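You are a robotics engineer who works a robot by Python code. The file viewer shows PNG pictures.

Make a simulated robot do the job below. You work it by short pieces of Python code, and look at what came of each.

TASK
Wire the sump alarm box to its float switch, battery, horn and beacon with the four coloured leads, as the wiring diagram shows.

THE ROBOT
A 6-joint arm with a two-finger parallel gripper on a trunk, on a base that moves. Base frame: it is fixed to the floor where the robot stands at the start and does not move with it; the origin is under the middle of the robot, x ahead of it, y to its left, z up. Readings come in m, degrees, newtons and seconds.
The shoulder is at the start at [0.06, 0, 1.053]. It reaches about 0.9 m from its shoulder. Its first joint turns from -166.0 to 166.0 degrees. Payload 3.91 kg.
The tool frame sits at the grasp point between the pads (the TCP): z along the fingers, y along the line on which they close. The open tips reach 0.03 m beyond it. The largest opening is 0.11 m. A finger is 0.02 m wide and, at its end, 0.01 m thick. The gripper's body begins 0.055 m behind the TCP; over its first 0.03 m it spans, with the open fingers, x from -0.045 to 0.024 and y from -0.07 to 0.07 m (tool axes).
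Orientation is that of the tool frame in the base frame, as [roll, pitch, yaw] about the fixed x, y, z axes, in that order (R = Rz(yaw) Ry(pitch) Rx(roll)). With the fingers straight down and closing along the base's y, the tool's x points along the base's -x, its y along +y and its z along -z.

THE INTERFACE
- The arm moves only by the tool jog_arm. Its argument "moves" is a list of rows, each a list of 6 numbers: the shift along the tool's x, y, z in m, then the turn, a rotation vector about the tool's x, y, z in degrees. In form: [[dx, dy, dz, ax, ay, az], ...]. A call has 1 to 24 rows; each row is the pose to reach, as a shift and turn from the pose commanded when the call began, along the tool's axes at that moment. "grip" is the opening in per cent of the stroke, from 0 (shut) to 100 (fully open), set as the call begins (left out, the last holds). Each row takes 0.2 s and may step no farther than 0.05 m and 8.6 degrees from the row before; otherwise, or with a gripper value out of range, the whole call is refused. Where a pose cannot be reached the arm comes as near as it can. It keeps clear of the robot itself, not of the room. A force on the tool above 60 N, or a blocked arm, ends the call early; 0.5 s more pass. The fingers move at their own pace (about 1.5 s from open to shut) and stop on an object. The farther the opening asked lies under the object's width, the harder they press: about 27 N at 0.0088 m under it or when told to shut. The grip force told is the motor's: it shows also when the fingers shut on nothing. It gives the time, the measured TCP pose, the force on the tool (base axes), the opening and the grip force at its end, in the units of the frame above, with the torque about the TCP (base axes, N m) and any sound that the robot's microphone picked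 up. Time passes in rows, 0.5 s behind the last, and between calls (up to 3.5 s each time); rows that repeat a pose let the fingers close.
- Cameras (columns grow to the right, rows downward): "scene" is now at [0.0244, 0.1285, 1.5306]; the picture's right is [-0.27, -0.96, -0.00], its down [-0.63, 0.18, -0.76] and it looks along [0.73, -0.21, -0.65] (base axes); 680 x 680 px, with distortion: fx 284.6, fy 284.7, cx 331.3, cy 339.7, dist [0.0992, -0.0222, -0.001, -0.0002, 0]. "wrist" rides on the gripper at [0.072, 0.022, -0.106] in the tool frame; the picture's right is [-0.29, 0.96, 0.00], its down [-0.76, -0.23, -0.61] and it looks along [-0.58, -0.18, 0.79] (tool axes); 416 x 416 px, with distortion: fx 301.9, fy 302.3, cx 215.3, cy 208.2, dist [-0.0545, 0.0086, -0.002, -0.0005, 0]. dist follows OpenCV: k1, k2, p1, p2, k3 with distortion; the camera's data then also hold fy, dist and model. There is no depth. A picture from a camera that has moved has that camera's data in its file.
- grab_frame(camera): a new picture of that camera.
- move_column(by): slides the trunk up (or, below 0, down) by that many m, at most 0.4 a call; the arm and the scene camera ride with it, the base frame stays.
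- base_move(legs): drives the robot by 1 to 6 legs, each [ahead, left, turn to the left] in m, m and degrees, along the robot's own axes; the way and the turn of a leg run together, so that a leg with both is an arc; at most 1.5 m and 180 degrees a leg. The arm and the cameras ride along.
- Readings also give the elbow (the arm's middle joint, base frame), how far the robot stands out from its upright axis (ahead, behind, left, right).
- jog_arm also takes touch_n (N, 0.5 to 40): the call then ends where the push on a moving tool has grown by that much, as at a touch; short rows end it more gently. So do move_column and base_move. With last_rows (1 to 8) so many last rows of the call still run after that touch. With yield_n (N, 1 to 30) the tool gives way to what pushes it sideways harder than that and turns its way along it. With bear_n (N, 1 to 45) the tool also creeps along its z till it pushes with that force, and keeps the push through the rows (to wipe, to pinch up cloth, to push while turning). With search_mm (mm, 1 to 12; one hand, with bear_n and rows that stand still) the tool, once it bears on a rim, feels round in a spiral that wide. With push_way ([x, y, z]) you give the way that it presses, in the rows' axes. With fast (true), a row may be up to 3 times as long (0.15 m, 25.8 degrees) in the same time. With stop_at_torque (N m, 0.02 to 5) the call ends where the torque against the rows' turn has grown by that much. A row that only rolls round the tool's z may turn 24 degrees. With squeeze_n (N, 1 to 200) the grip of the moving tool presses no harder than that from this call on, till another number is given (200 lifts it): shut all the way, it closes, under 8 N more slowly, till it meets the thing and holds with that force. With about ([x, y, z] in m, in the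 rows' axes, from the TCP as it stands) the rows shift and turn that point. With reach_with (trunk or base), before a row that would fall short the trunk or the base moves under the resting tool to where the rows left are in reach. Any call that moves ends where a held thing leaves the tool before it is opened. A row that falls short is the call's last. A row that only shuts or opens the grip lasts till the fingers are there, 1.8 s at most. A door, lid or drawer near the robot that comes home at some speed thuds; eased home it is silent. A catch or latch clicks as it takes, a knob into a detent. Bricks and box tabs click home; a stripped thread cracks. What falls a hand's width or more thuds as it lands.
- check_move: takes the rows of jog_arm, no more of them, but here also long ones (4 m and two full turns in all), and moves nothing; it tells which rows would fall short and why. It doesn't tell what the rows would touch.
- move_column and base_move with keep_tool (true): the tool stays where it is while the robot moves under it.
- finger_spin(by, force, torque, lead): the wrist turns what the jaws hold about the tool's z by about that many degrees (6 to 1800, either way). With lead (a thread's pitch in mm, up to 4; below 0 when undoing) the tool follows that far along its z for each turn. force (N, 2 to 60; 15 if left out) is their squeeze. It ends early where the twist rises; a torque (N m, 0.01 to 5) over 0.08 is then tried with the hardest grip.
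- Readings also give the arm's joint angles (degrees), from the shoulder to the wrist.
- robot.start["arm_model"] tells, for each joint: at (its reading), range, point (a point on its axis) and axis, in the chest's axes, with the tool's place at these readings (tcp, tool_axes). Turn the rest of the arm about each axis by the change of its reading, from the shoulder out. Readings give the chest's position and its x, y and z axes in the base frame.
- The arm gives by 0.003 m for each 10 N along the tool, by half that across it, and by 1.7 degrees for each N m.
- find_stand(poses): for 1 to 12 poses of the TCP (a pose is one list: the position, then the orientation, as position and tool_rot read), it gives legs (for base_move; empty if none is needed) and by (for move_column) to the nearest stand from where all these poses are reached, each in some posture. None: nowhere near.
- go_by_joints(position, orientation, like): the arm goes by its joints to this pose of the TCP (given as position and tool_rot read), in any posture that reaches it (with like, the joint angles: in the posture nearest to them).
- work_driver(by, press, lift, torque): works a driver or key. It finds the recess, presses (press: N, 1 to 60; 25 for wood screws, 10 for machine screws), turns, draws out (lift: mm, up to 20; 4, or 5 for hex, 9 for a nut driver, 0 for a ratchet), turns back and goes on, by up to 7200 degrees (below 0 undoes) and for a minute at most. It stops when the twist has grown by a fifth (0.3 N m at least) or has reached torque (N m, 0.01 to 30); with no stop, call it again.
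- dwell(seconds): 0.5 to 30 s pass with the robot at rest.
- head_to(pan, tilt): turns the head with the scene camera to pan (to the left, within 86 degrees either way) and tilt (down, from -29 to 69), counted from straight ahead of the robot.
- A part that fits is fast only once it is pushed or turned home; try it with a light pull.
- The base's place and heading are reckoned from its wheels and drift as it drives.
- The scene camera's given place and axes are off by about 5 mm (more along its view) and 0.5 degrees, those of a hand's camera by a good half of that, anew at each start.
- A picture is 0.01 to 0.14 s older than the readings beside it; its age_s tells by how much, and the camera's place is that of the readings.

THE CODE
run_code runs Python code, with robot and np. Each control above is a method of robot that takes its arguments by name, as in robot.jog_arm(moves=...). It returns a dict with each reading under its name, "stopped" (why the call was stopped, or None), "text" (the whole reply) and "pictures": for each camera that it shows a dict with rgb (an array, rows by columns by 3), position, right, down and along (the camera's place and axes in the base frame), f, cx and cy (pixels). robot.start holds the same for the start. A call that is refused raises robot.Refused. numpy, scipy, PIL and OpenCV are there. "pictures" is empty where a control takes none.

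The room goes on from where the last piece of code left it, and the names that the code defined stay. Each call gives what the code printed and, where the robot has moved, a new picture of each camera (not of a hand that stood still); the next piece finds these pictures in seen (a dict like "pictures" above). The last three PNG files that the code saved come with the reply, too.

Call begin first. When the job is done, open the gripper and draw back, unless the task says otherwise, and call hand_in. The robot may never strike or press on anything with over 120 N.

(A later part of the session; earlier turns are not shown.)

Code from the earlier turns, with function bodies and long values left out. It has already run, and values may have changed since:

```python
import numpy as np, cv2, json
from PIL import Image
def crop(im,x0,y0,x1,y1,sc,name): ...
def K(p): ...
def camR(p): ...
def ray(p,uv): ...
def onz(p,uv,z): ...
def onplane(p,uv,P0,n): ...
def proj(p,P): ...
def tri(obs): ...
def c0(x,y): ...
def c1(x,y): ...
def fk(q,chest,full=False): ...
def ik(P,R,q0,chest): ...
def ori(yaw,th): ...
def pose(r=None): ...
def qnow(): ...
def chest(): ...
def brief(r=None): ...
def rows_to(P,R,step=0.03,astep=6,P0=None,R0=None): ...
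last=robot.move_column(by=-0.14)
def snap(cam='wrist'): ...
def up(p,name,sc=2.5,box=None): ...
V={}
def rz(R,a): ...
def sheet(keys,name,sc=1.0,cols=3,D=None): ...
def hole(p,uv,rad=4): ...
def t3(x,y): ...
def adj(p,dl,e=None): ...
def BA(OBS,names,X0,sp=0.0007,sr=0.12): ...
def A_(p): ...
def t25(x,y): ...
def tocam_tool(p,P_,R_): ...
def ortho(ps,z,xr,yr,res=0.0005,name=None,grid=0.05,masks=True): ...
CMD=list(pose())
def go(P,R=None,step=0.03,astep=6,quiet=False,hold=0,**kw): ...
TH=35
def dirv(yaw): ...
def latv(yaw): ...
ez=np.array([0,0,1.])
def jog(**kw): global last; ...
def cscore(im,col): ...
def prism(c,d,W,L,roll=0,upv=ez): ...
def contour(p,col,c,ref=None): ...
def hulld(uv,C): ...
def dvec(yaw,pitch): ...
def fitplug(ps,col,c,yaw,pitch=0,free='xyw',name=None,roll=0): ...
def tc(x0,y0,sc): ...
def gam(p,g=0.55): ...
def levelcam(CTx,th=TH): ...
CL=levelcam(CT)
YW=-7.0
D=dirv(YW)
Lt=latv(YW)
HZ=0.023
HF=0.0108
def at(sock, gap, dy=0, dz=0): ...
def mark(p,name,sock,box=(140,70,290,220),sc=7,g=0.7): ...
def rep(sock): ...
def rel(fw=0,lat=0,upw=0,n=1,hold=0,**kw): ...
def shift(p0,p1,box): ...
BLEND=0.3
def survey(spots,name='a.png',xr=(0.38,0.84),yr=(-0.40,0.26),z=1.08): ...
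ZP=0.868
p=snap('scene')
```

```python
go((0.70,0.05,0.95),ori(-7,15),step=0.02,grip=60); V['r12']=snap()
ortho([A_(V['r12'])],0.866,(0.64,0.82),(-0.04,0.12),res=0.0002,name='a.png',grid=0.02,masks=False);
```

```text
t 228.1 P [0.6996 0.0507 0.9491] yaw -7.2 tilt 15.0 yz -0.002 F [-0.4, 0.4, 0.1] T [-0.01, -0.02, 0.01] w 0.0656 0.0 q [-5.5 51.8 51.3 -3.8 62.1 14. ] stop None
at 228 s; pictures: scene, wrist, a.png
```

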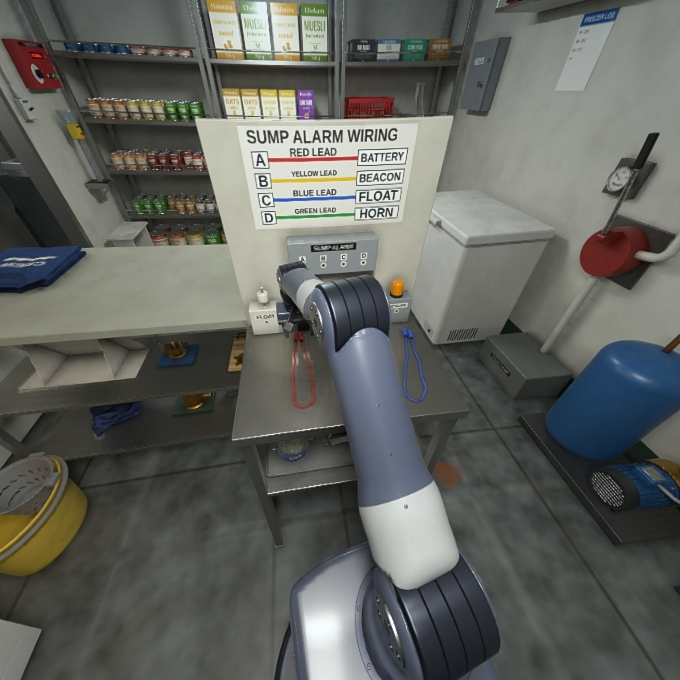

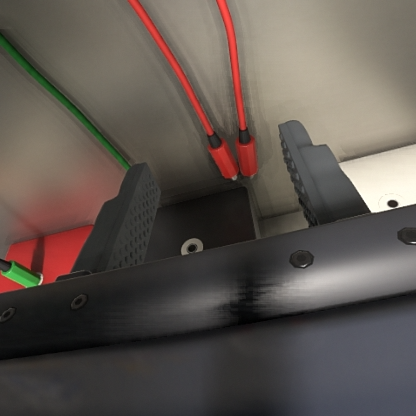

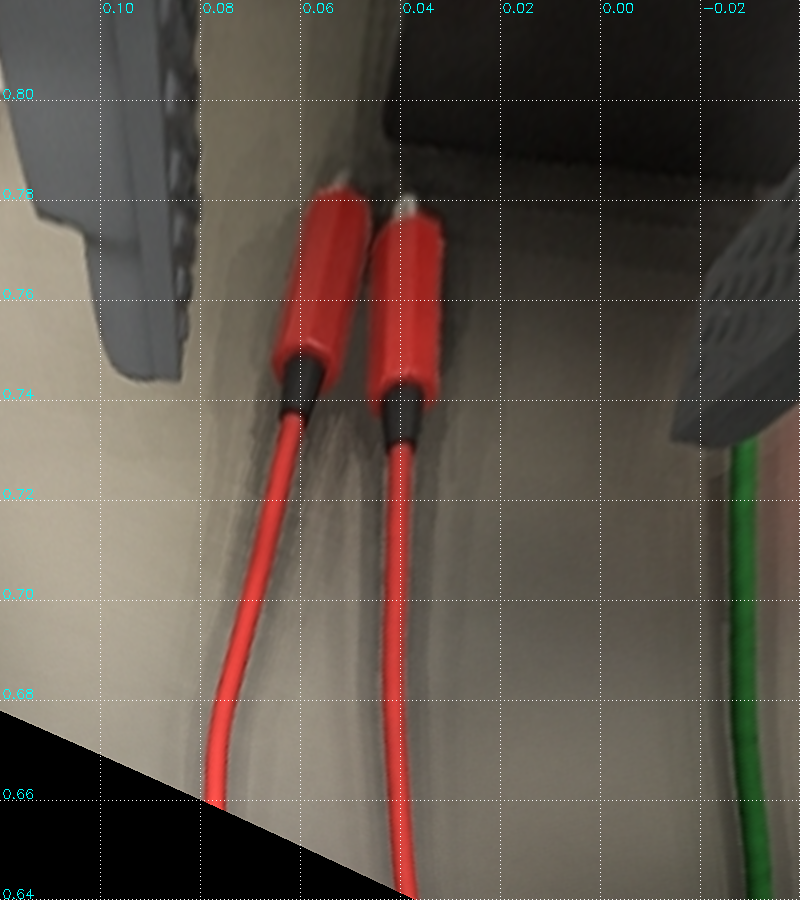

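```python
go((0.695,0.055,0.92),ori(-7,20),grip=0,step=0.015); jog(moves=[[0]*6]*3)
go((0.695,0.055,0.894),ori(-7,20),step=0.003,touch_n=4)
go((0.716,0.0522,0.894),ori(-7,20),step=0.003,touch_n=4); V['r13']=snap()
for g in (8,15,22,28): jog(moves=[[0]*6]*2,grip=g)
brief(); V['r14']=snap()
jog(moves=[[0]*6]*2,grip=10)
go((0.70,0.052,0.95),ori(-7,15),step=0.015); jog(moves=[[0]*6]*2,grip=80); V['r15']=snap()
sheet(['r13','r14'],'b.png',sc=1.6,cols=2)
ortho([A_(V['r15'])],0.866,(0.64,0.82),(-0.04,0.12),res=0.0002,name='a.png',grid=0.02,masks=False);
```

```text
t 229.2 P [0.6933 0.0556 0.9204] yaw -6.8 tilt 20.1 yz 0.005 F [0.0, 0.3, 0.6] T [0.01, 0.03, 0.02] w 0.0 6.8 q [-6.3 50.5 60.  -5.6 49.9 16. ] stop None
t 232.1 P [0.6952 0.0537 0.8952] yaw -6.9 tilt 20.1 yz 0.005 F [0.2, 0.3, 0.2] T [0.01, 0.05, -0.04] w 0.0 19.6 q [-6.2 52.7 60.7 -5.8 47.  16.3] stop None
t 234.1 P [0.7177 0.0506 0.8942] yaw -7.3 tilt 19.8 yz -0.005 F [-0.3, 0.0, 0.2] T [-0.04, 0.01, -0.02] w 0.0 20.4 q [-5.9 56.1 54.3 -6.1 50.4 16.3] stop None
t 237.4 P [0.7165 0.0514 0.895 ] yaw -7.2 tilt 20.1 yz -0.002 F [-1.3, -0.6, 0.1] T [-0.01, 0.02, -0.01] w 0.0308 0.2 q [-5.8 55.9 54.7 -6.  50.  16.1] stop None
t 239.7 P [0.699  0.0516 0.9482] yaw -6.7 tilt 15.0 yz 0.000 F [0.0, 0.8, -0.9] T [-0.01, 0.03, 0.0] w 0.0108 0.1 q [-5.6 51.8 51.4 -3.6 62.1 13.6] stop None
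at 241 s; pictures: scene, wrist, b.png, a.png
```

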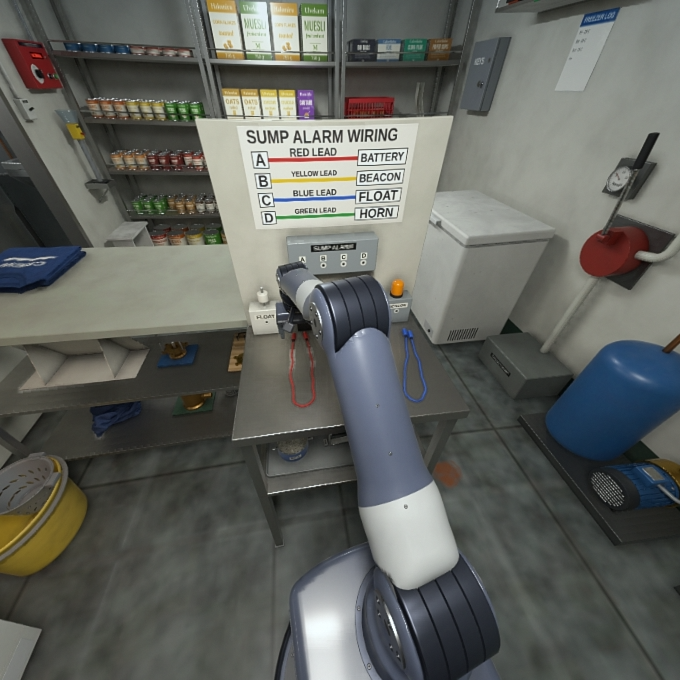

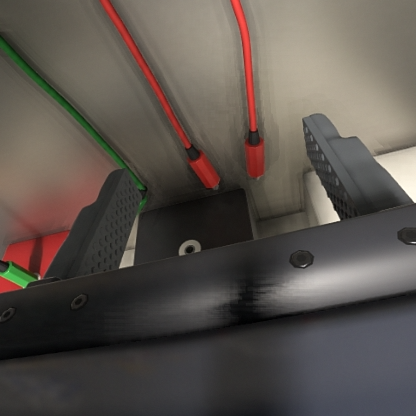

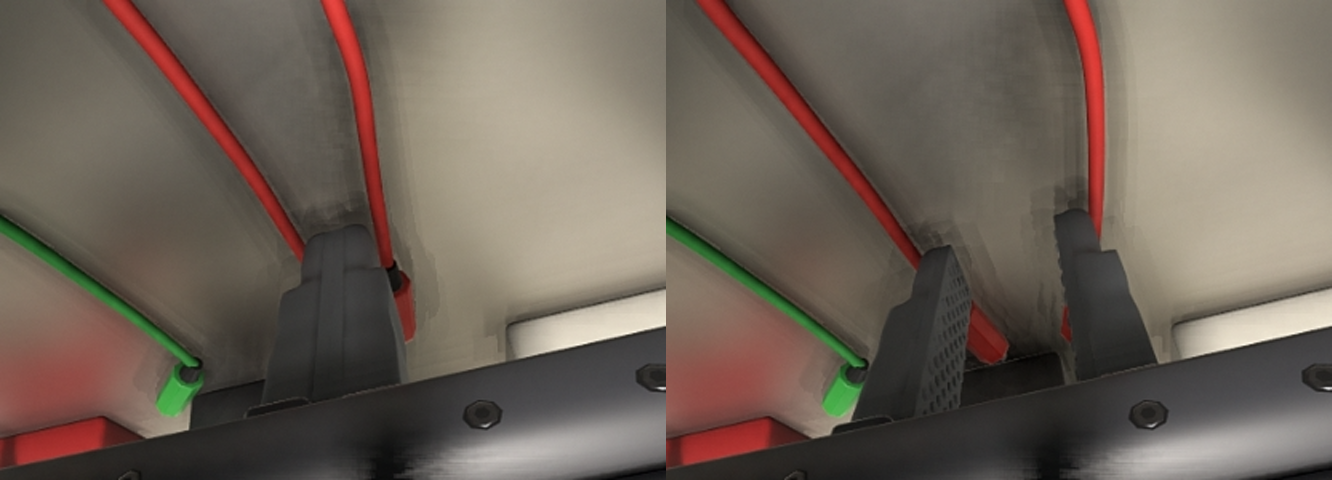

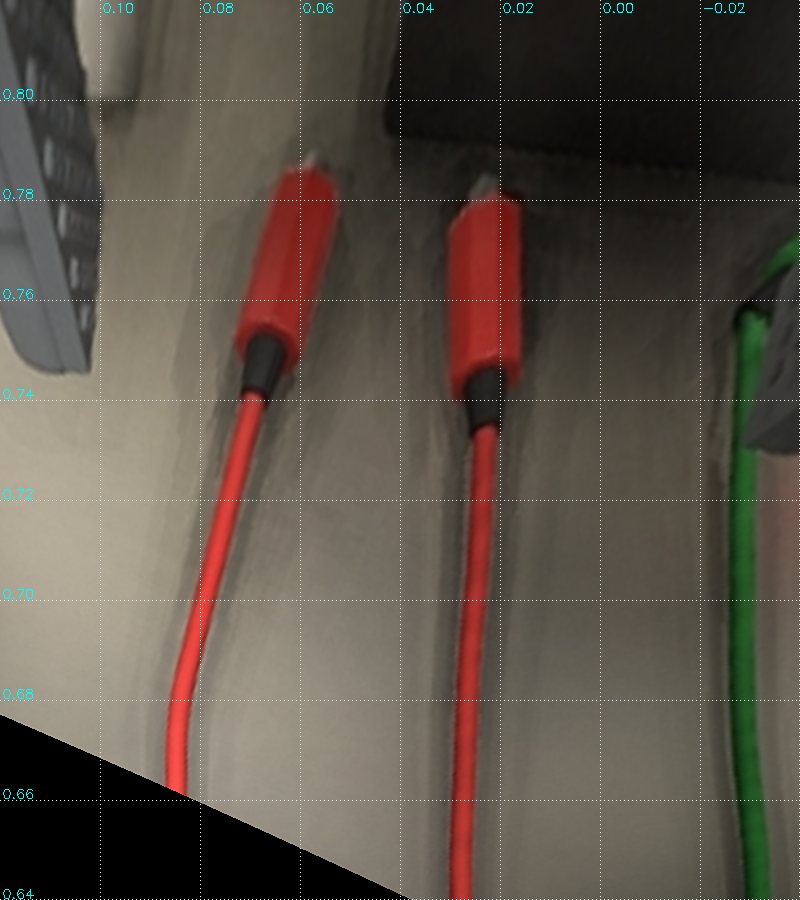

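```python
def hover(col,c,yw,h=0.07,grip=40,name='a.png',th=TH):
    c=np.r_[c[:2],ZP]
    go(c+ez*(0.023+h)-dirv(yw)*0.012,ori(yw,th),grip=grip,step=0.02); p=snap()
    c2,w2,_=fitplug([A_(p)],col,c,yw,free='xyw',roll=20,name=name)
    return c2,w2,p
def overlay(p,name,f=None,z=None,box=(150,100,280,210),sc=8,g=0.65):
    f=HF if f is None else f; z=HZ if z is None else z
    q=gam(p,g); im=cv2.resize(q['rgb'][box[1]:box[3],box[0]:box[2]],None,fx=sc,fy=sc,interpolation=cv2.INTER_CUBIC)
    uv=proj(CL,prism(np.array([f,0,-z]),np.array([1.,0,0]),0.012,0.030,20))
    T=lambda a:tuple(int(round(t)) for t in (np.array(a)-box[:2]+.5)*sc-.5)
    for i in range(8):
        cv2.line(im,T(uv[8+i]),T(uv[8+(i+1)%8]),(255,255,255),1)
    for i in (7,0,1,2): cv2.line(im,T(uv[i]),T(uv[(i+1)%8]),(255,255,255),1)
    Image.fromarray(im).save(name)
def descend(c,yw,grip=24,fwd=0.0115):
    G=np.r_[(c-dirv(yw)*fwd)[:2],0.8915]
    go(G+ez*0.04,ori(yw,TH),grip=grip,step=0.015,quiet=True)
    go(G+ez*0.015,ori(yw,TH),step=0.008,quiet=True)
    go(G,ori(yw,TH),step=0.002,touch_n=4)
    return snap()
c,yw,V['r16']=hover('r',(0.761,0.023),0)
V['r17']=descend(c,yw); overlay(V['r17'],'b.png')
```

```text
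t 242.5 P [0.7499 0.0226 0.962 ] yaw -0.1 tilt 35.1 yz 0.000 F [-0.2, -0.4, -0.4] T [0.01, 0.05, -0.01] w 0.0443 0.1 q [-2.3 49.9 57.8 -2.3 37.2  3.8] stop None
{'x': 756.29, 'y': 24.08, 'z': 868.0, 'w': -0.2, 'p': 0.0, 'W': 12.0, 'L': 30.0, 'r': 20.0} med 0.31 p90 1.01
t 246.7 P [0.745  0.0239 0.8912] yaw -0.2 tilt 35.0 yz -0.001 F [0.0, -0.4, -0.6] T [0.01, 0.02, -0.03] w 0.0261 0.0 q [-2.4 54.8 62.1 -3.1 28.1  4.8] stop None
at 247 s; pictures: scene, wrist, a.png, b.png
```

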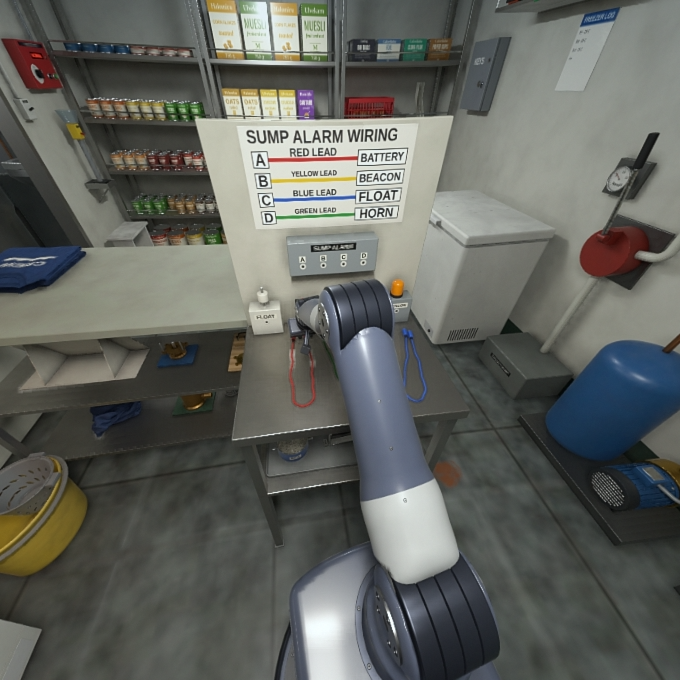

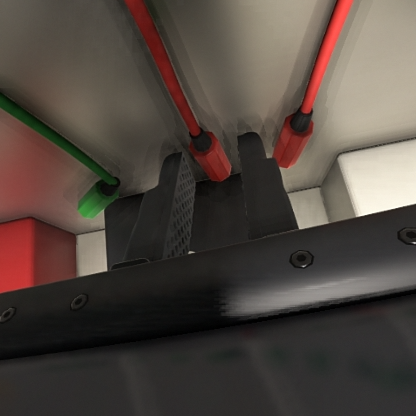

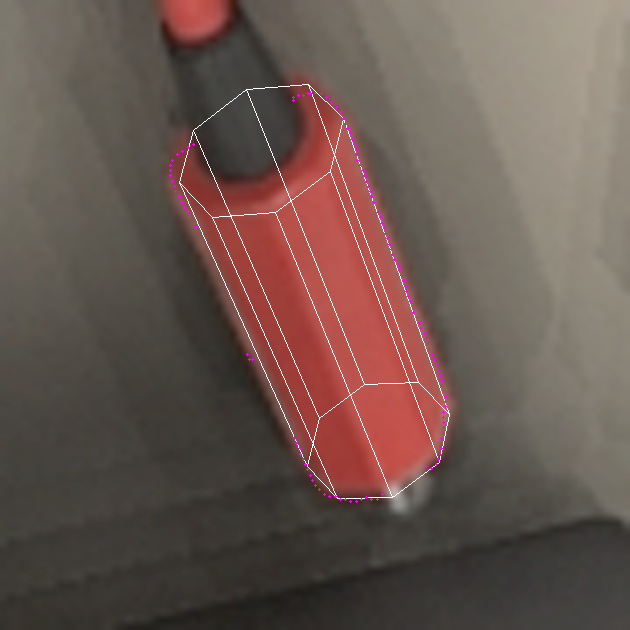

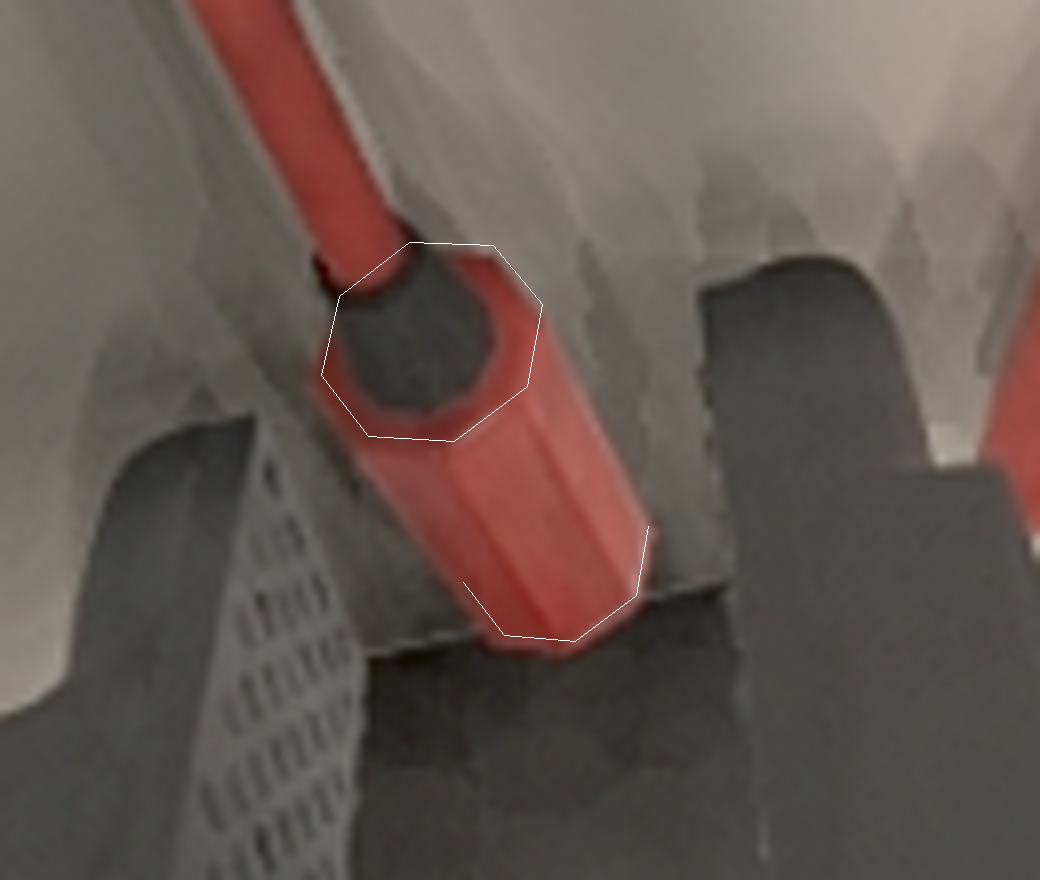

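```python
DY,DZ=-0.001,0.0008
def close(): 
    jog(moves=[[0]*6]*5,grip=0,squeeze_n=200); brief()
close()
go(CMD[0]+ez*0.02-D*0.002,step=0.005)
go(at('batt',0.021,DY,DZ),ori(YW,TH),step=0.005)
jog(moves=[[0]*6]*2); rep('batt')
V['r18']=snap(); overlay(V['r18'],'b.png'); mark(V['r18'],'a.png','batt')
```

```text
t 248.2 P [0.7446 0.0237 0.8913] yaw -0.2 tilt 34.8 yz -0.003 F [-0.3, -0.2, -0.1] T [-0.01, 0.01, 0.03] w 0.0124 27.1 q [-2.4 54.7 62.2 -3.1 28.1  4.8] stop None
t 249.5 P [0.7436 0.0252 0.9119] yaw -0.2 tilt 34.8 yz -0.003 F [0.0, 0.0, -0.4] T [-0.01, 0.0, -0.01] w 0.0124 27.5 q [-2.5 52.9 61.7 -3.1 30.4  4.8] stop None
t 251.5 P [ 0.7418 -0.0007  0.9341] yaw -7.0 tilt 35.0 yz 0.003 F [-0.1, 0.2, -0.2] T [0.01, 0.01, -0.04] w 0.0124 26.5 q [-1.3 50.9 61.1 -8.4 33.5 13.9] stop None
   gap 21.4 lat -1.2 up -0.8 | F fwd 0.2 lat -0.1 up -0.2 | w 0.0124 []
at 252 s; pictures: scene, wrist, b.png, a.png
```

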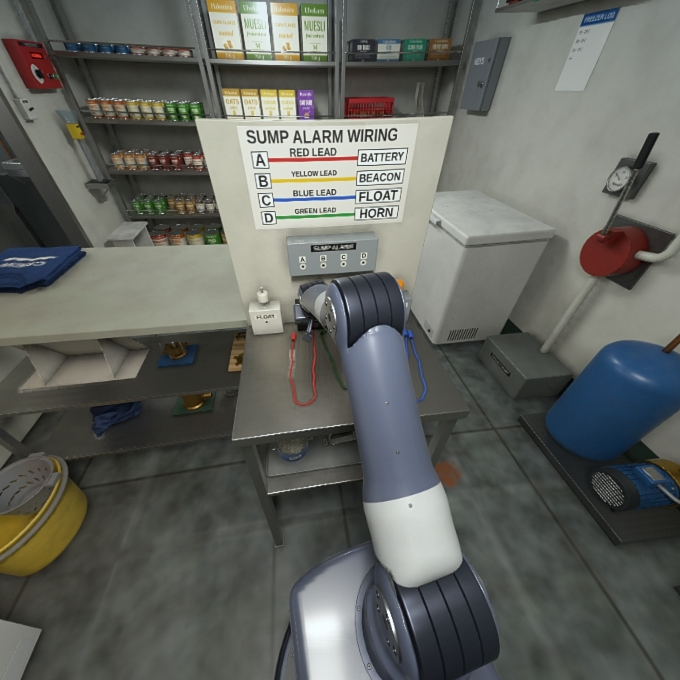

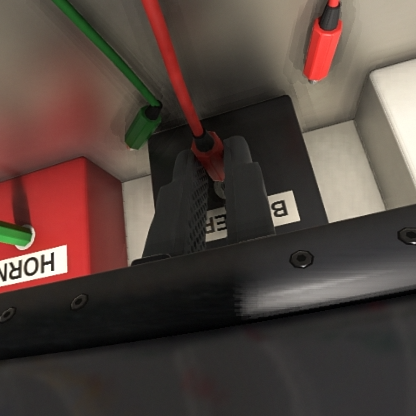

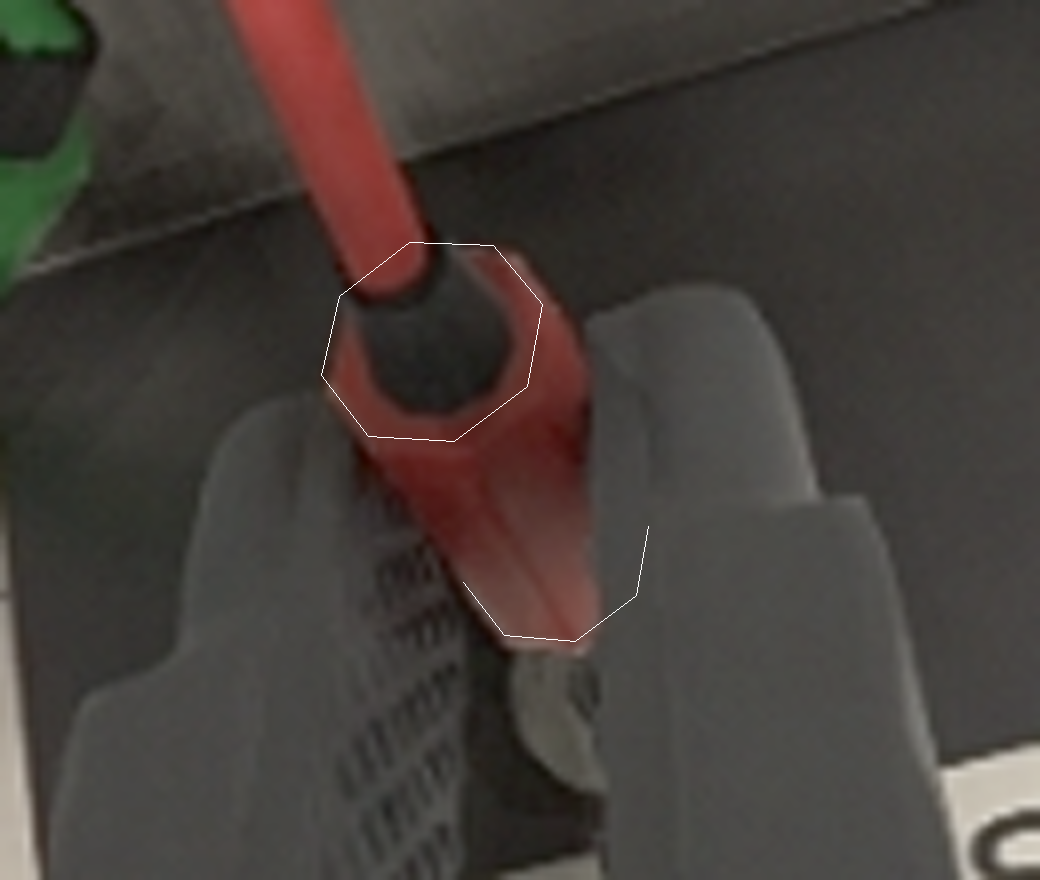

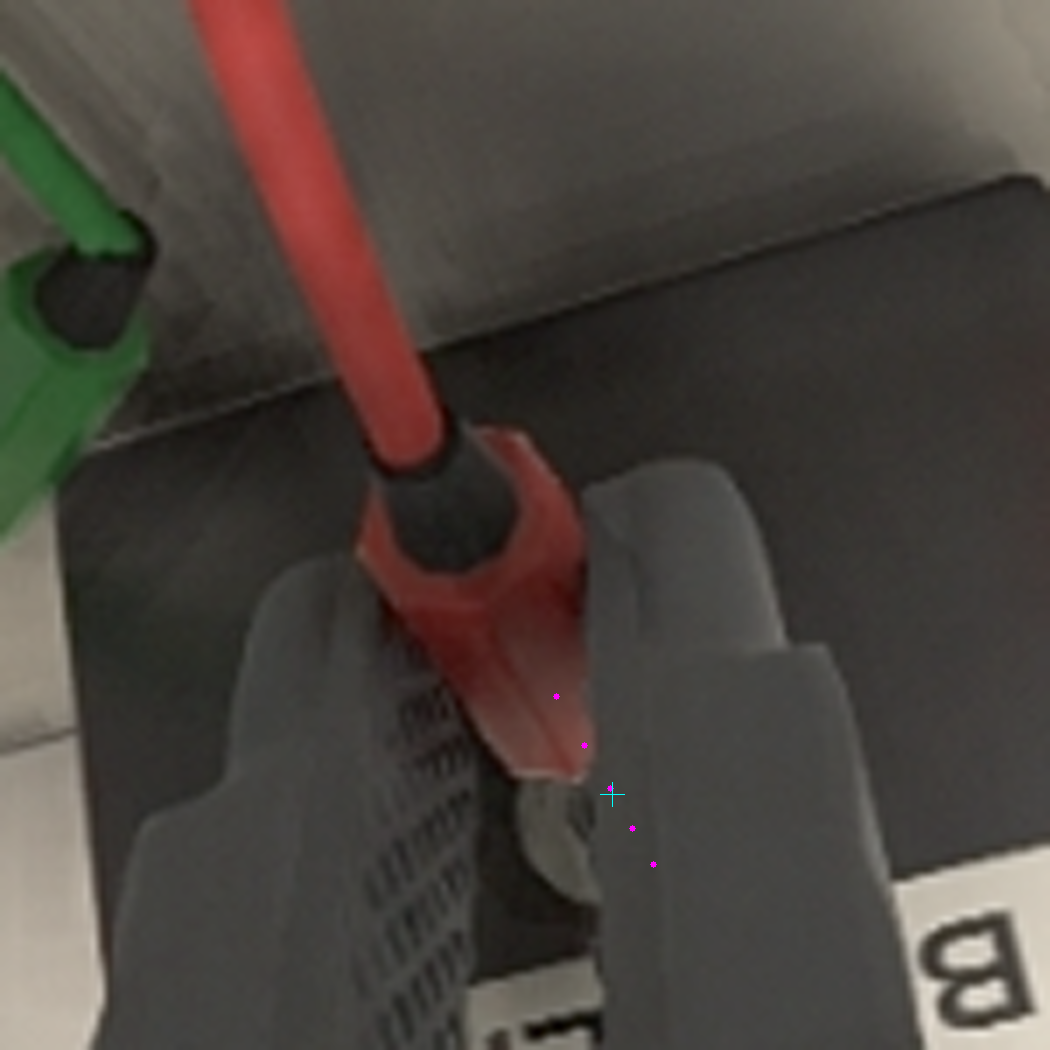

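```python
def Fm():
    F=np.array(last.get('mean force',last['force'])); return np.array([F@D,F@Lt,F[2]])
def insert(sock,pre):
    global BLEND
    BLEND=0
    rel(pre,0,0,n=max(1,int(pre/0.003)),hold=3); rep(sock)
    snapped=False; nf=0
    for i in range(22):
        F=Fm(); cl=np.clip(F[1]/5000,-0.0006,0.0006) if abs(F[1])>1 else 0; cu=np.clip(F[2]/6000,-0.0005,0.0005) if abs(F[2])>1.5 else 0
        rel(0.0015,cl,cu,n=2,hold=3); rep(sock)
        if 'snap' in last['text'] or 'click' in last['text']: snapped=True
        if last['stopped']: print(last['stopped']); return False
        if snapped and Fm()[0]<-12: break
        if not snapped and Fm()[0]<-17: print('no snap'); return False
    if not snapped: return False
    rel(Fm()[0]/2200,0,0,n=2,hold=3); rep(sock); p0=snap()
    for i in range(6):
        if Fm()[0]>2.0: break
        rel(-0.0009,0,0,hold=3); rep(sock)
    print('pull',Fm()[0],'picture change',np.abs(snap()['rgb'].astype(float)-p0['rgb']).mean().round(2))
    rel(Fm()[0]/2800+0.0003,0,0,hold=3); rep(sock)
    return True
def release(back=0.025,upw=0.045):
    global BLEND
    jog(moves=[[0]*6]*3,grip=28); BLEND=0.3; CMD[0],CMD[1]=pose()
    go(CMD[0]-D*back+ez*upw,ori(YW,TH),step=0.01); return snap()
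BLEND=0; rel(0,0,0.0012)
ok=insert('batt',0.008); print(ok)
V['r19']=snap(); mark(V['r19'],'a.png','batt')
```

```text
gap 14.7 lat -0.7 up 1.8 | F fwd 0.0 lat -0.0 up -0.2 | w 0.0124 []
   gap 13.0 lat -1.9 up 1.6 | F fwd 0.2 lat 0.2 up -0.1 | w 0.0124 []
   gap 9.4 lat -1.7 up 0.9 | F fwd -0.8 lat 1.3 up 0.2 | w 0.0124 []
   gap 9.5 lat -1.4 up 1.4 | F fwd -2.0 lat 1.7 up -0.1 | w 0.0124 []
   gap 9.0 lat -0.2 up 1.2 | F fwd -3.4 lat 1.9 up -0.3 | w 0.0124 []
   gap 7.9 lat -1.3 up 1.2 | F fwd -4.9 lat -0.3 up 0.2 | w 0.0124 []
   gap 7.4 lat -1.3 up 1.3 | F fwd -6.3 lat -0.1 up -0.3 | w 0.0124 []
   gap 6.5 lat -0.8 up 1.5 | F fwd -8.7 lat -0.9 up 0.5 | w 0.0124 []
   gap 6.2 lat -0.8 up 1.4 | F fwd -10.1 lat -1.2 up 1.2 | w 0.0124 []
   gap 5.2 lat -0.8 up 1.4 | F fwd -11.7 lat 0.7 up 1.0 | w 0.0124 []
   gap 1.9 lat -1.0 up 2.0 | F fwd -9.3 lat 1.0 up 0.7 | w 0.0124 ['heard: snap']
   gap 0.9 lat -1.3 up 2.2 | F fwd -11.2 lat 0.8 up 0.2 | w 0.0124 []
   gap 0.8 lat -1.3 up 2.2 | F fwd -14.6 lat 0.9 up 0.3 | w 0.0124 []
   gap 1.1 lat -1.3 up 1.7 | F fwd 0.1 lat 1.2 up 0.2 | w 0.0124 []
   gap 1.6 lat -1.6 up 1.8 | F fwd 3.3 lat 0.5 up -1.1 | w 0.0124 []
pull 3.327642908910533 picture change 2.4
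   gap 1.5 lat -1.6 up 1.9 | F fwd 0.7 lat 1.2 up -0.3 | w 0.0124 []
True
at 270 s; pictures: scene, wrist, a.png
```

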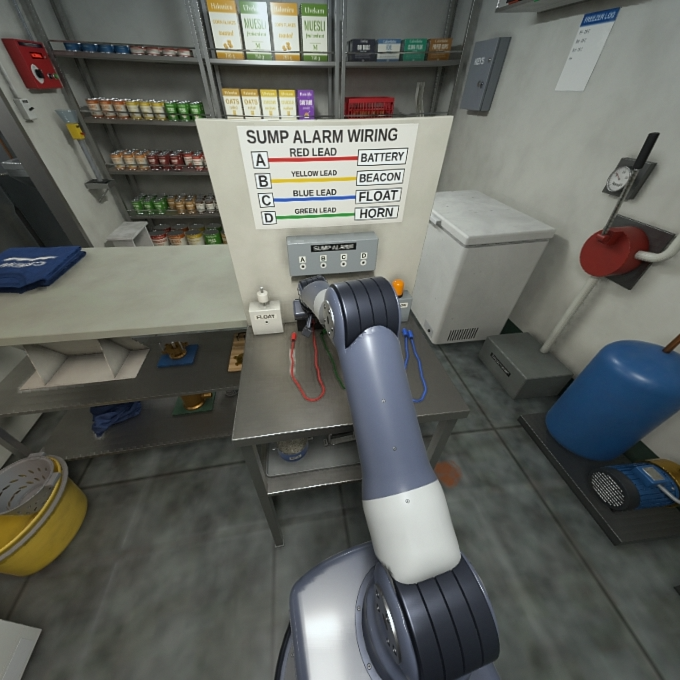

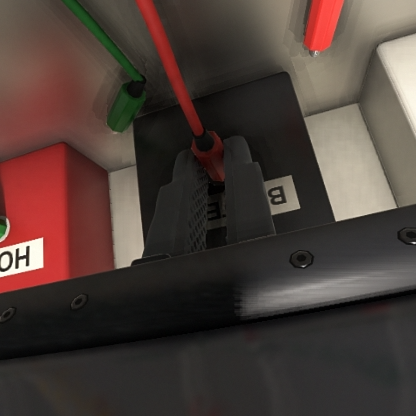

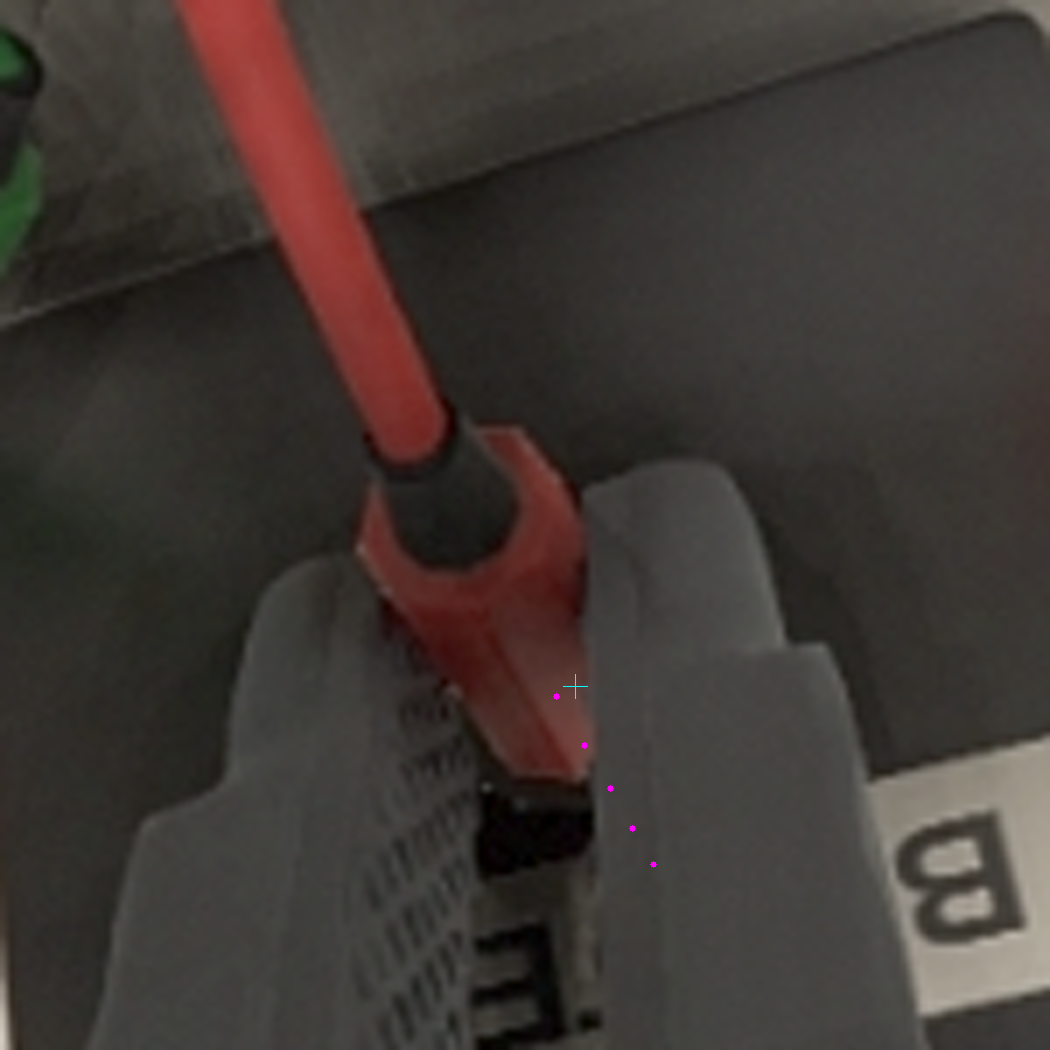

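```python
V['r20']=release(); up(V['r20'],'b.png',3,(0,0,416,290))
go((0.68,-0.03,1.06),ori(YW,15))
U=survey([(0.65,-0.22),(0.52,-0.22)],xr=(0.36,0.82),yr=(-0.40,0.05))
```

```text
t 273.2 P [ 0.7367 -0.0002  0.9809] yaw -7.1 tilt 35.0 yz 0.003 F [0.0, 0.0, 0.4] T [0.02, 0.01, -0.01] w 0.0303 0.0 q [-1.4 46.9 59.8 -7.4 38.7 12.7] stop None
t 274.4 P [ 0.6787 -0.0291  1.0593] yaw -6.8 tilt 15.1 yz 0.005 F [-1.1, -0.1, 0.5] T [0.01, -0.02, 0.02] w 0.0303 0.1 q [ 2.5 43.6 46.4 -0.9 74.9  4.6] stop None
at 277 s; pictures: scene, wrist, b.png, a.png
```

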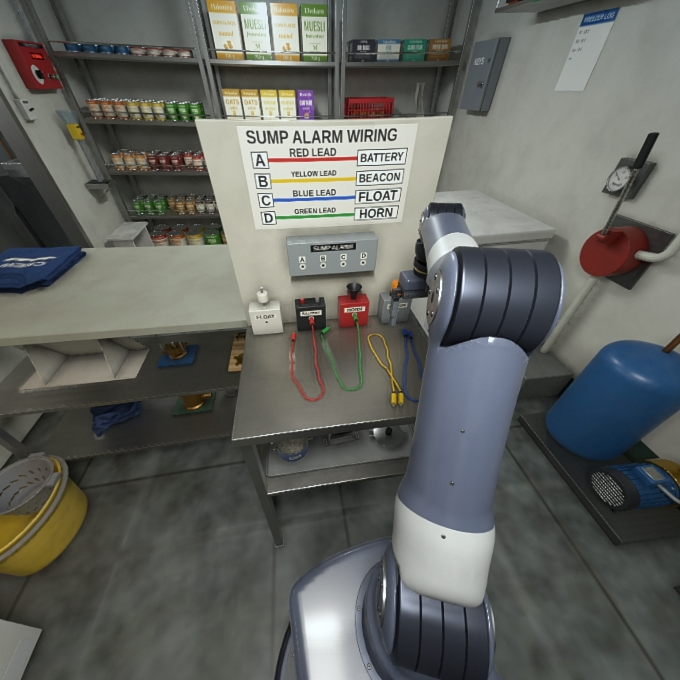

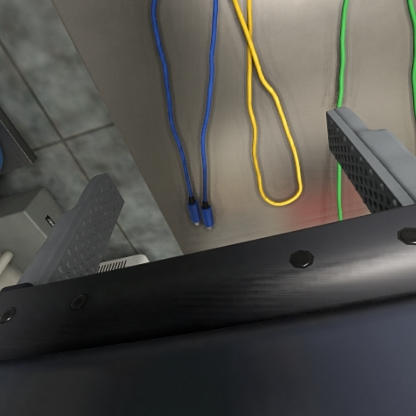

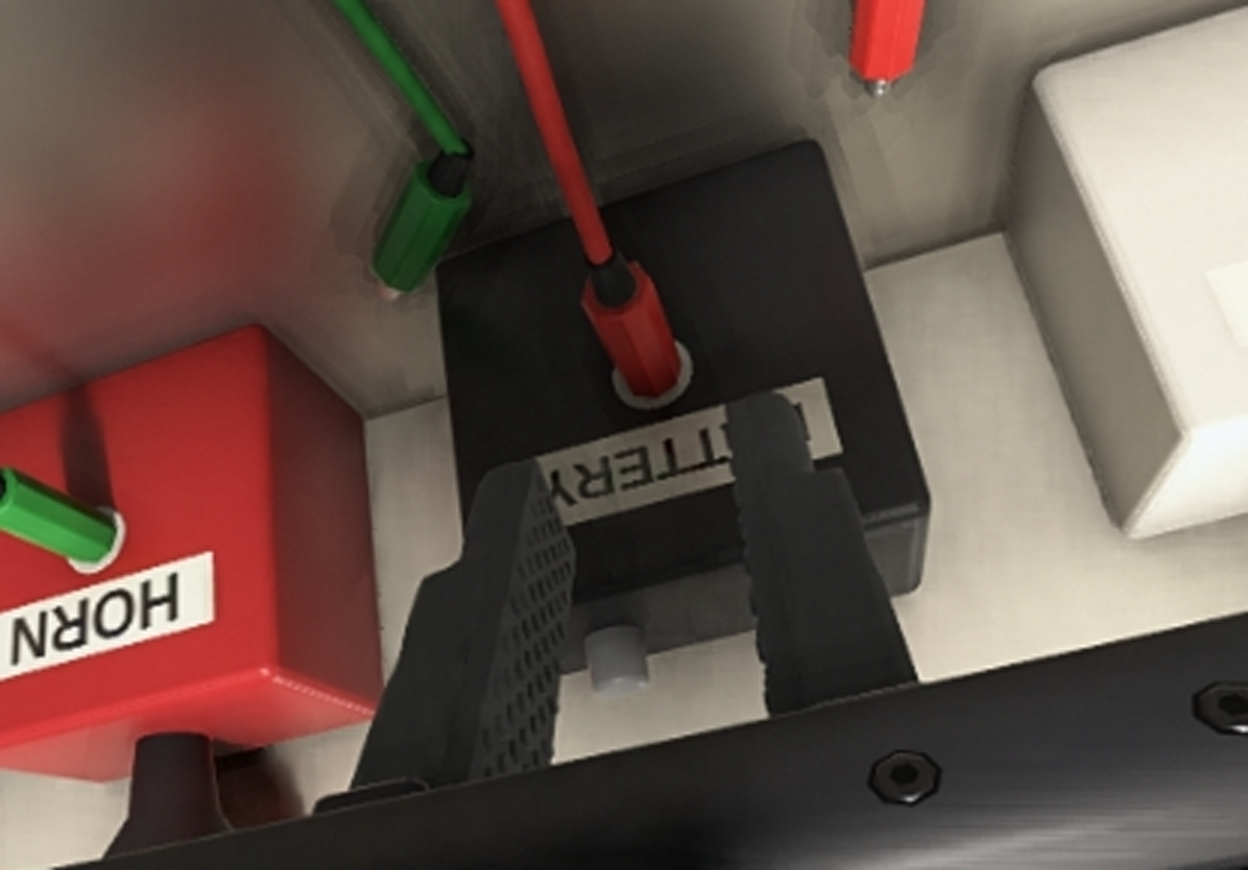

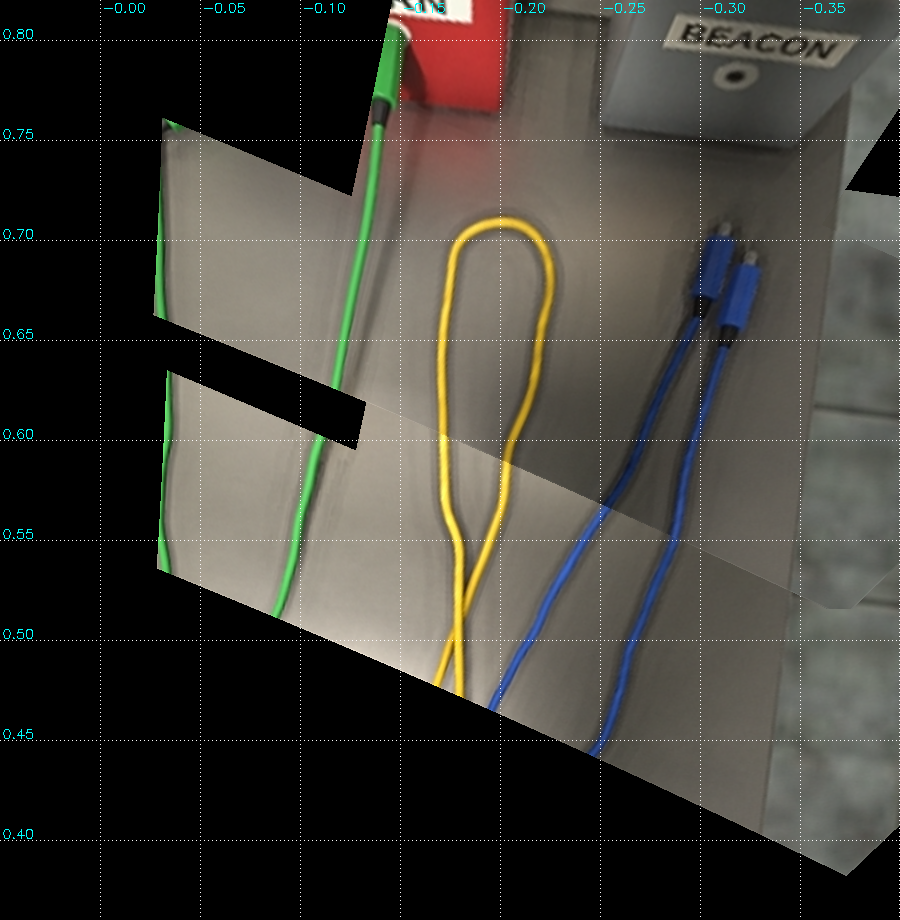

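```python
yw=-19; cm=np.array([0.679,-0.3125,ZP])
go(cm+ez*0.10-dirv(yw)*0.009,ori(yw,30),grip=42,step=0.025); V['b0']=snap()
ortho([A_(V['b0'])],0.868,(0.62,0.74),(-0.37,-0.25),res=0.00015,name='a.png',grid=0.02,masks=False);
```

```text
t 280.0 P [ 0.6719 -0.3081  0.9664] yaw -19.0 tilt 29.8 yz 0.003 F [-0.5, 0.5, 0.4] T [0.01, 0.03, 0.0] w 0.0468 0.0 q [ 28.1  51.2  52.9   6.4  46.5 -12.3] stop None
at 280 s; pictures: scene, wrist, a.png
```

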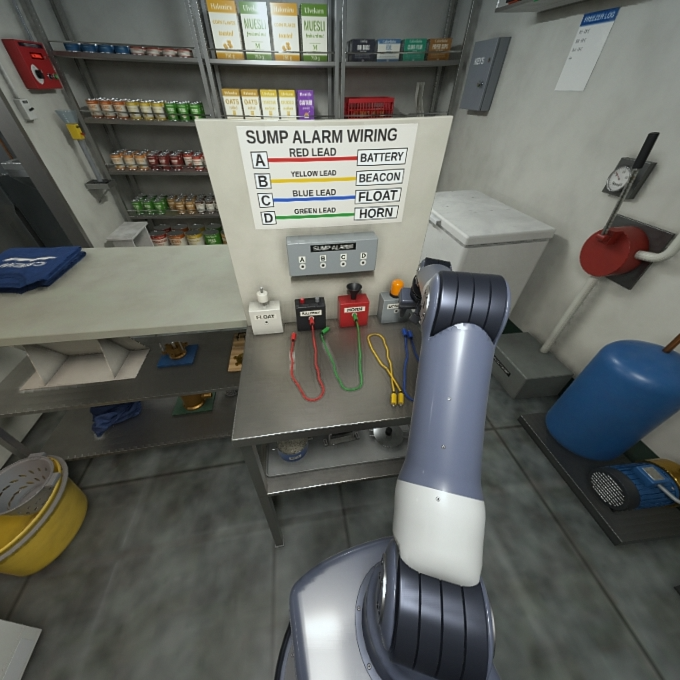

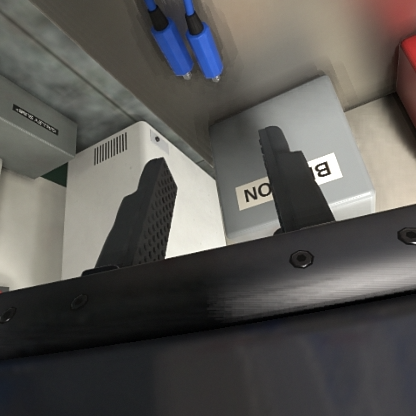

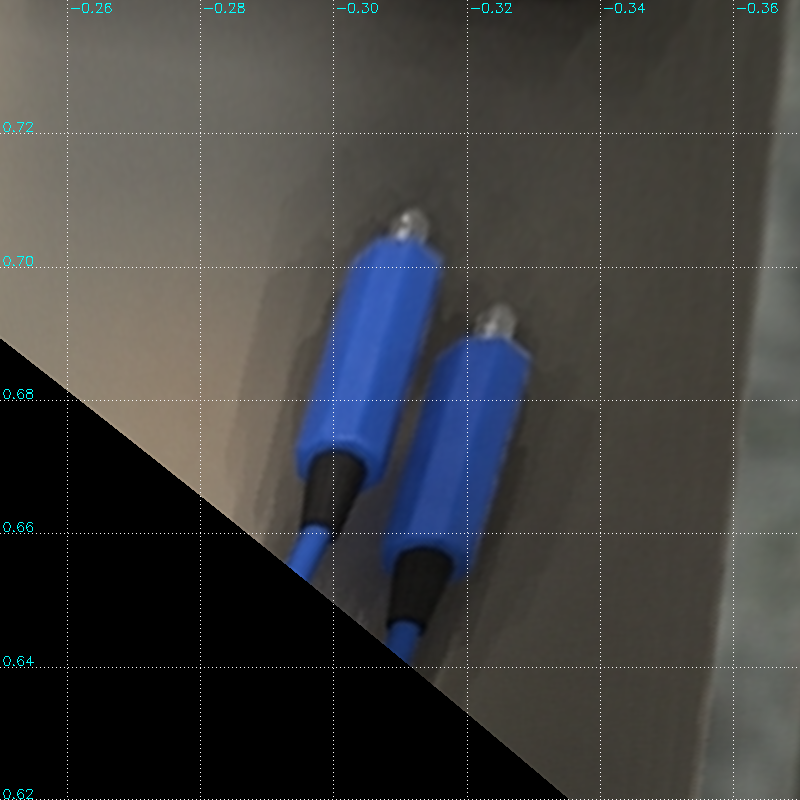

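```python
yw=-16; cm=np.array([0.677,-0.3115,ZP]); G=np.r_[(cm-dirv(yw)*0.009)[:2],0.8925]
go(G+ez*0.02,ori(yw,30),step=0.015,grip=38)
go(G,ori(yw,30),step=0.003,touch_n=4); V['b1']=snap()
jog(moves=[[0]*6]*2,grip=30)
jog(moves=[[0]*6]*5,grip=0,squeeze_n=11); brief(); V['b2']=snap()
go(G+ez*0.04,step=0.006); V['b3']=snap()
sheet(['b1','b2','b3'],'a.png',sc=1.6,cols=2)
```

```text
t 281.2 P [ 0.6698 -0.3076  0.9117] yaw -15.8 tilt 29.9 yz 0.002 F [-0.2, -0.1, -0.6] T [0.0, 0.0, 0.0] w 0.0416 0.1 q [ 28.8  54.5  56.8  10.1  39.8 -19. ] stop None
t 282.9 P [ 0.6678 -0.3104  0.8932] yaw -15.8 tilt 29.9 yz -0.000 F [-0.2, -0.4, -0.9] T [0.03, 0.01, -0.04] w 0.0416 0.0 q [ 29.   56.   57.5  10.8  37.6 -20. ] stop None
t 289.7 P [ 0.6685 -0.31    0.8913] yaw -15.9 tilt 30.1 yz 0.000 F [-0.5, -0.4, -0.2] T [0.0, -0.01, -0.02] w 0.0266 10.2 q [ 29.   56.1  57.5  10.8  37.4 -20. ] stop None
t 292.2 P [ 0.6675 -0.3086  0.9336] yaw -15.8 tilt 30.1 yz 0.000 F [-0.2, 0.1, -1.1] T [0.04, -0.01, 0.0] w 0.0266 10.7 q [ 28.9  53.   55.9   9.8  42.1 -18.6] stop None
at 293 s; pictures: scene, wrist, a.png
```

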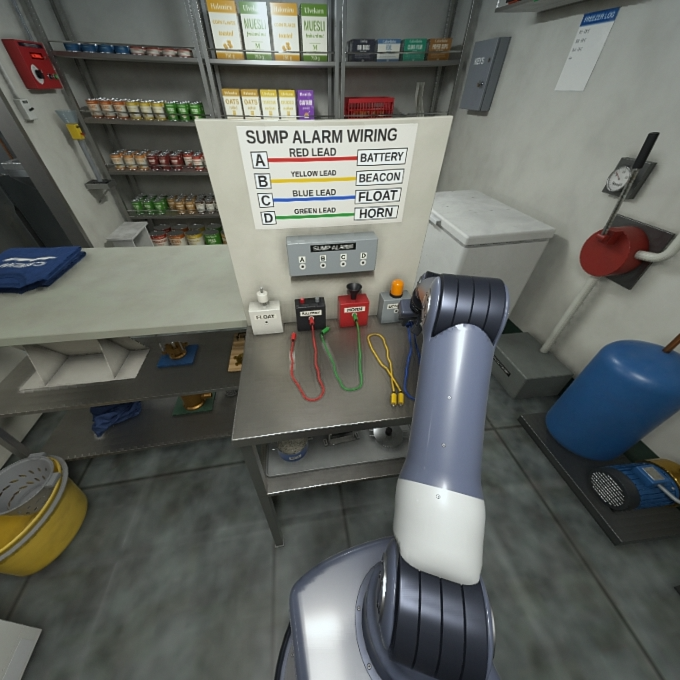

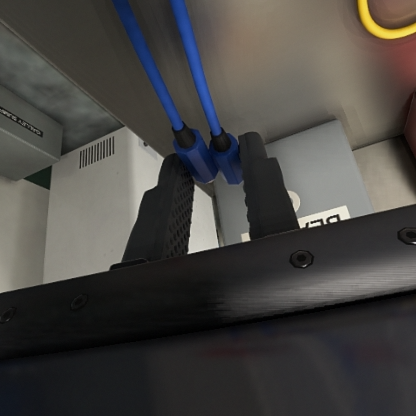

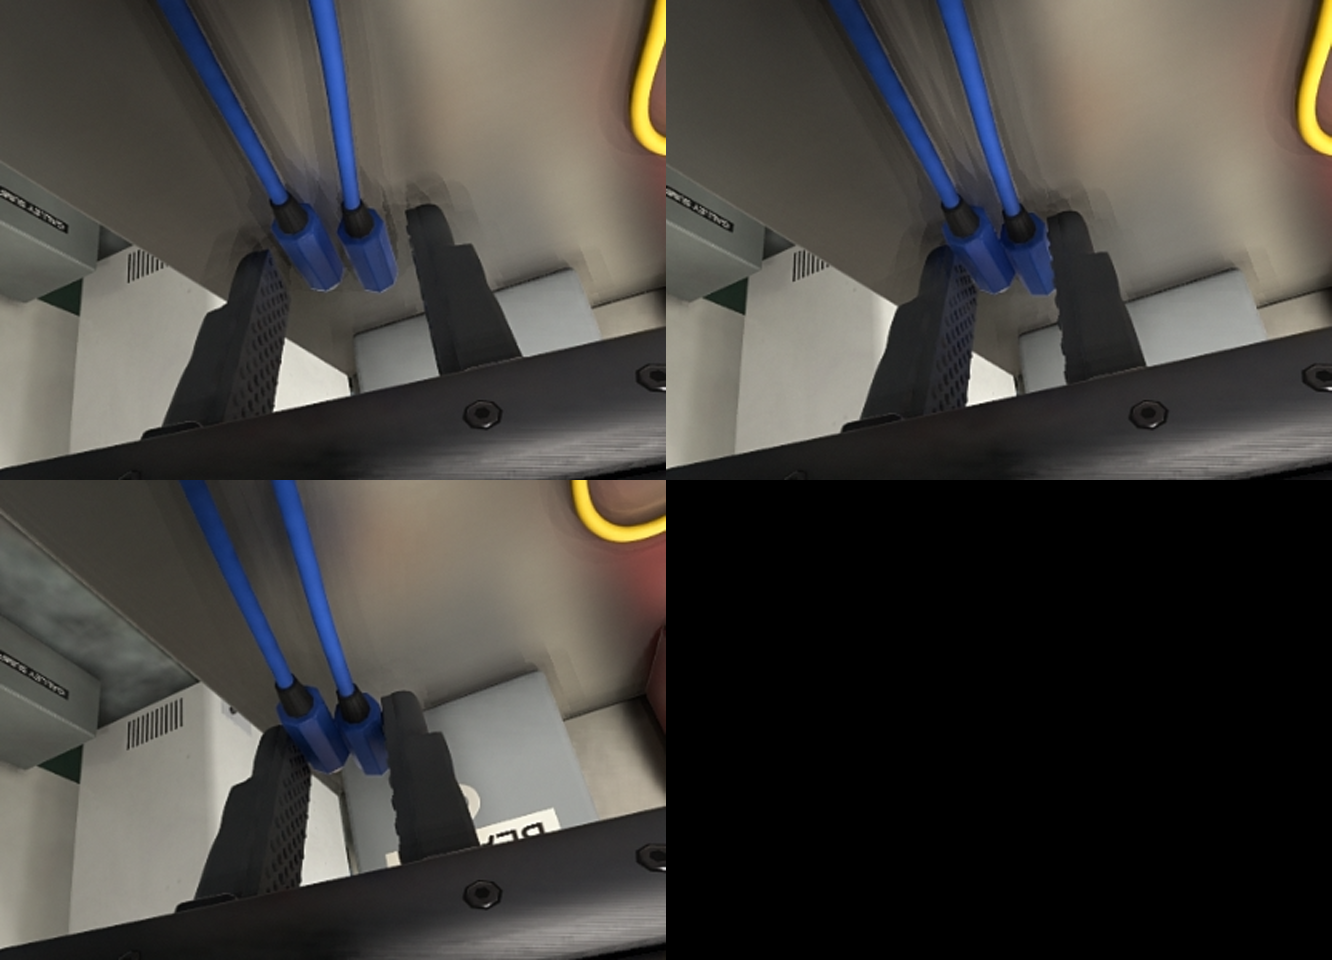

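```python
go((0.64,-0.30,1.05),ori(-16,30),step=0.008)
go((0.60,-0.29,1.18),ori(-12,30),step=0.008)
p=snap('scene'); up(p,'a.png',6,(300,240,480,430))
go((0.60,-0.05,1.19),ori(-7,30),step=0.012)
go((0.655,0.16,1.18),ori(-7,30),step=0.012)
p=snap('scene'); up(p,'b.png',6,(220,250,400,430))
```

```text
t 298.5 P [ 0.6396 -0.2996  1.0489] yaw -16.5 tilt 30.1 yz -0.002 F [-0.7, 0.6, -0.7] T [-0.02, 0.0, -0.02] w 0.0266 10.8 q [ 29.3  41.8  54.9   8.   54.2 -15.9] stop None
t 302.8 P [ 0.6013 -0.2893  1.1806] yaw -12.3 tilt 29.9 yz -0.002 F [-0.3, 0.0, -0.6] T [-0.01, -0.04, 0.03] w 0.0266 10.6 q [ 31.2  34.2  44.5   9.7  73.  -19.4] stop None
t 308.8 P [ 0.5992 -0.0471  1.1913] yaw -6.7 tilt 30.0 yz 0.002 F [-0.5, 0.0, -0.1] T [0.0, 0.0, 0.03] w 0.0266 10.6 q [ 4.8 20.9 61.8 -1.1 67.3  2.1] stop None
t 314.0 P [0.6557 0.1605 1.1786] yaw -6.8 tilt 29.9 yz -0.002 F [-0.6, -0.9, -0.8] T [0.0, -0.04, 0.03] w 0.0266 10.1 q [-19.1  35.5  42.9 -13.1  74.6  26.3] stop None
at 315 s; pictures: scene, wrist, a.png, b.png
```

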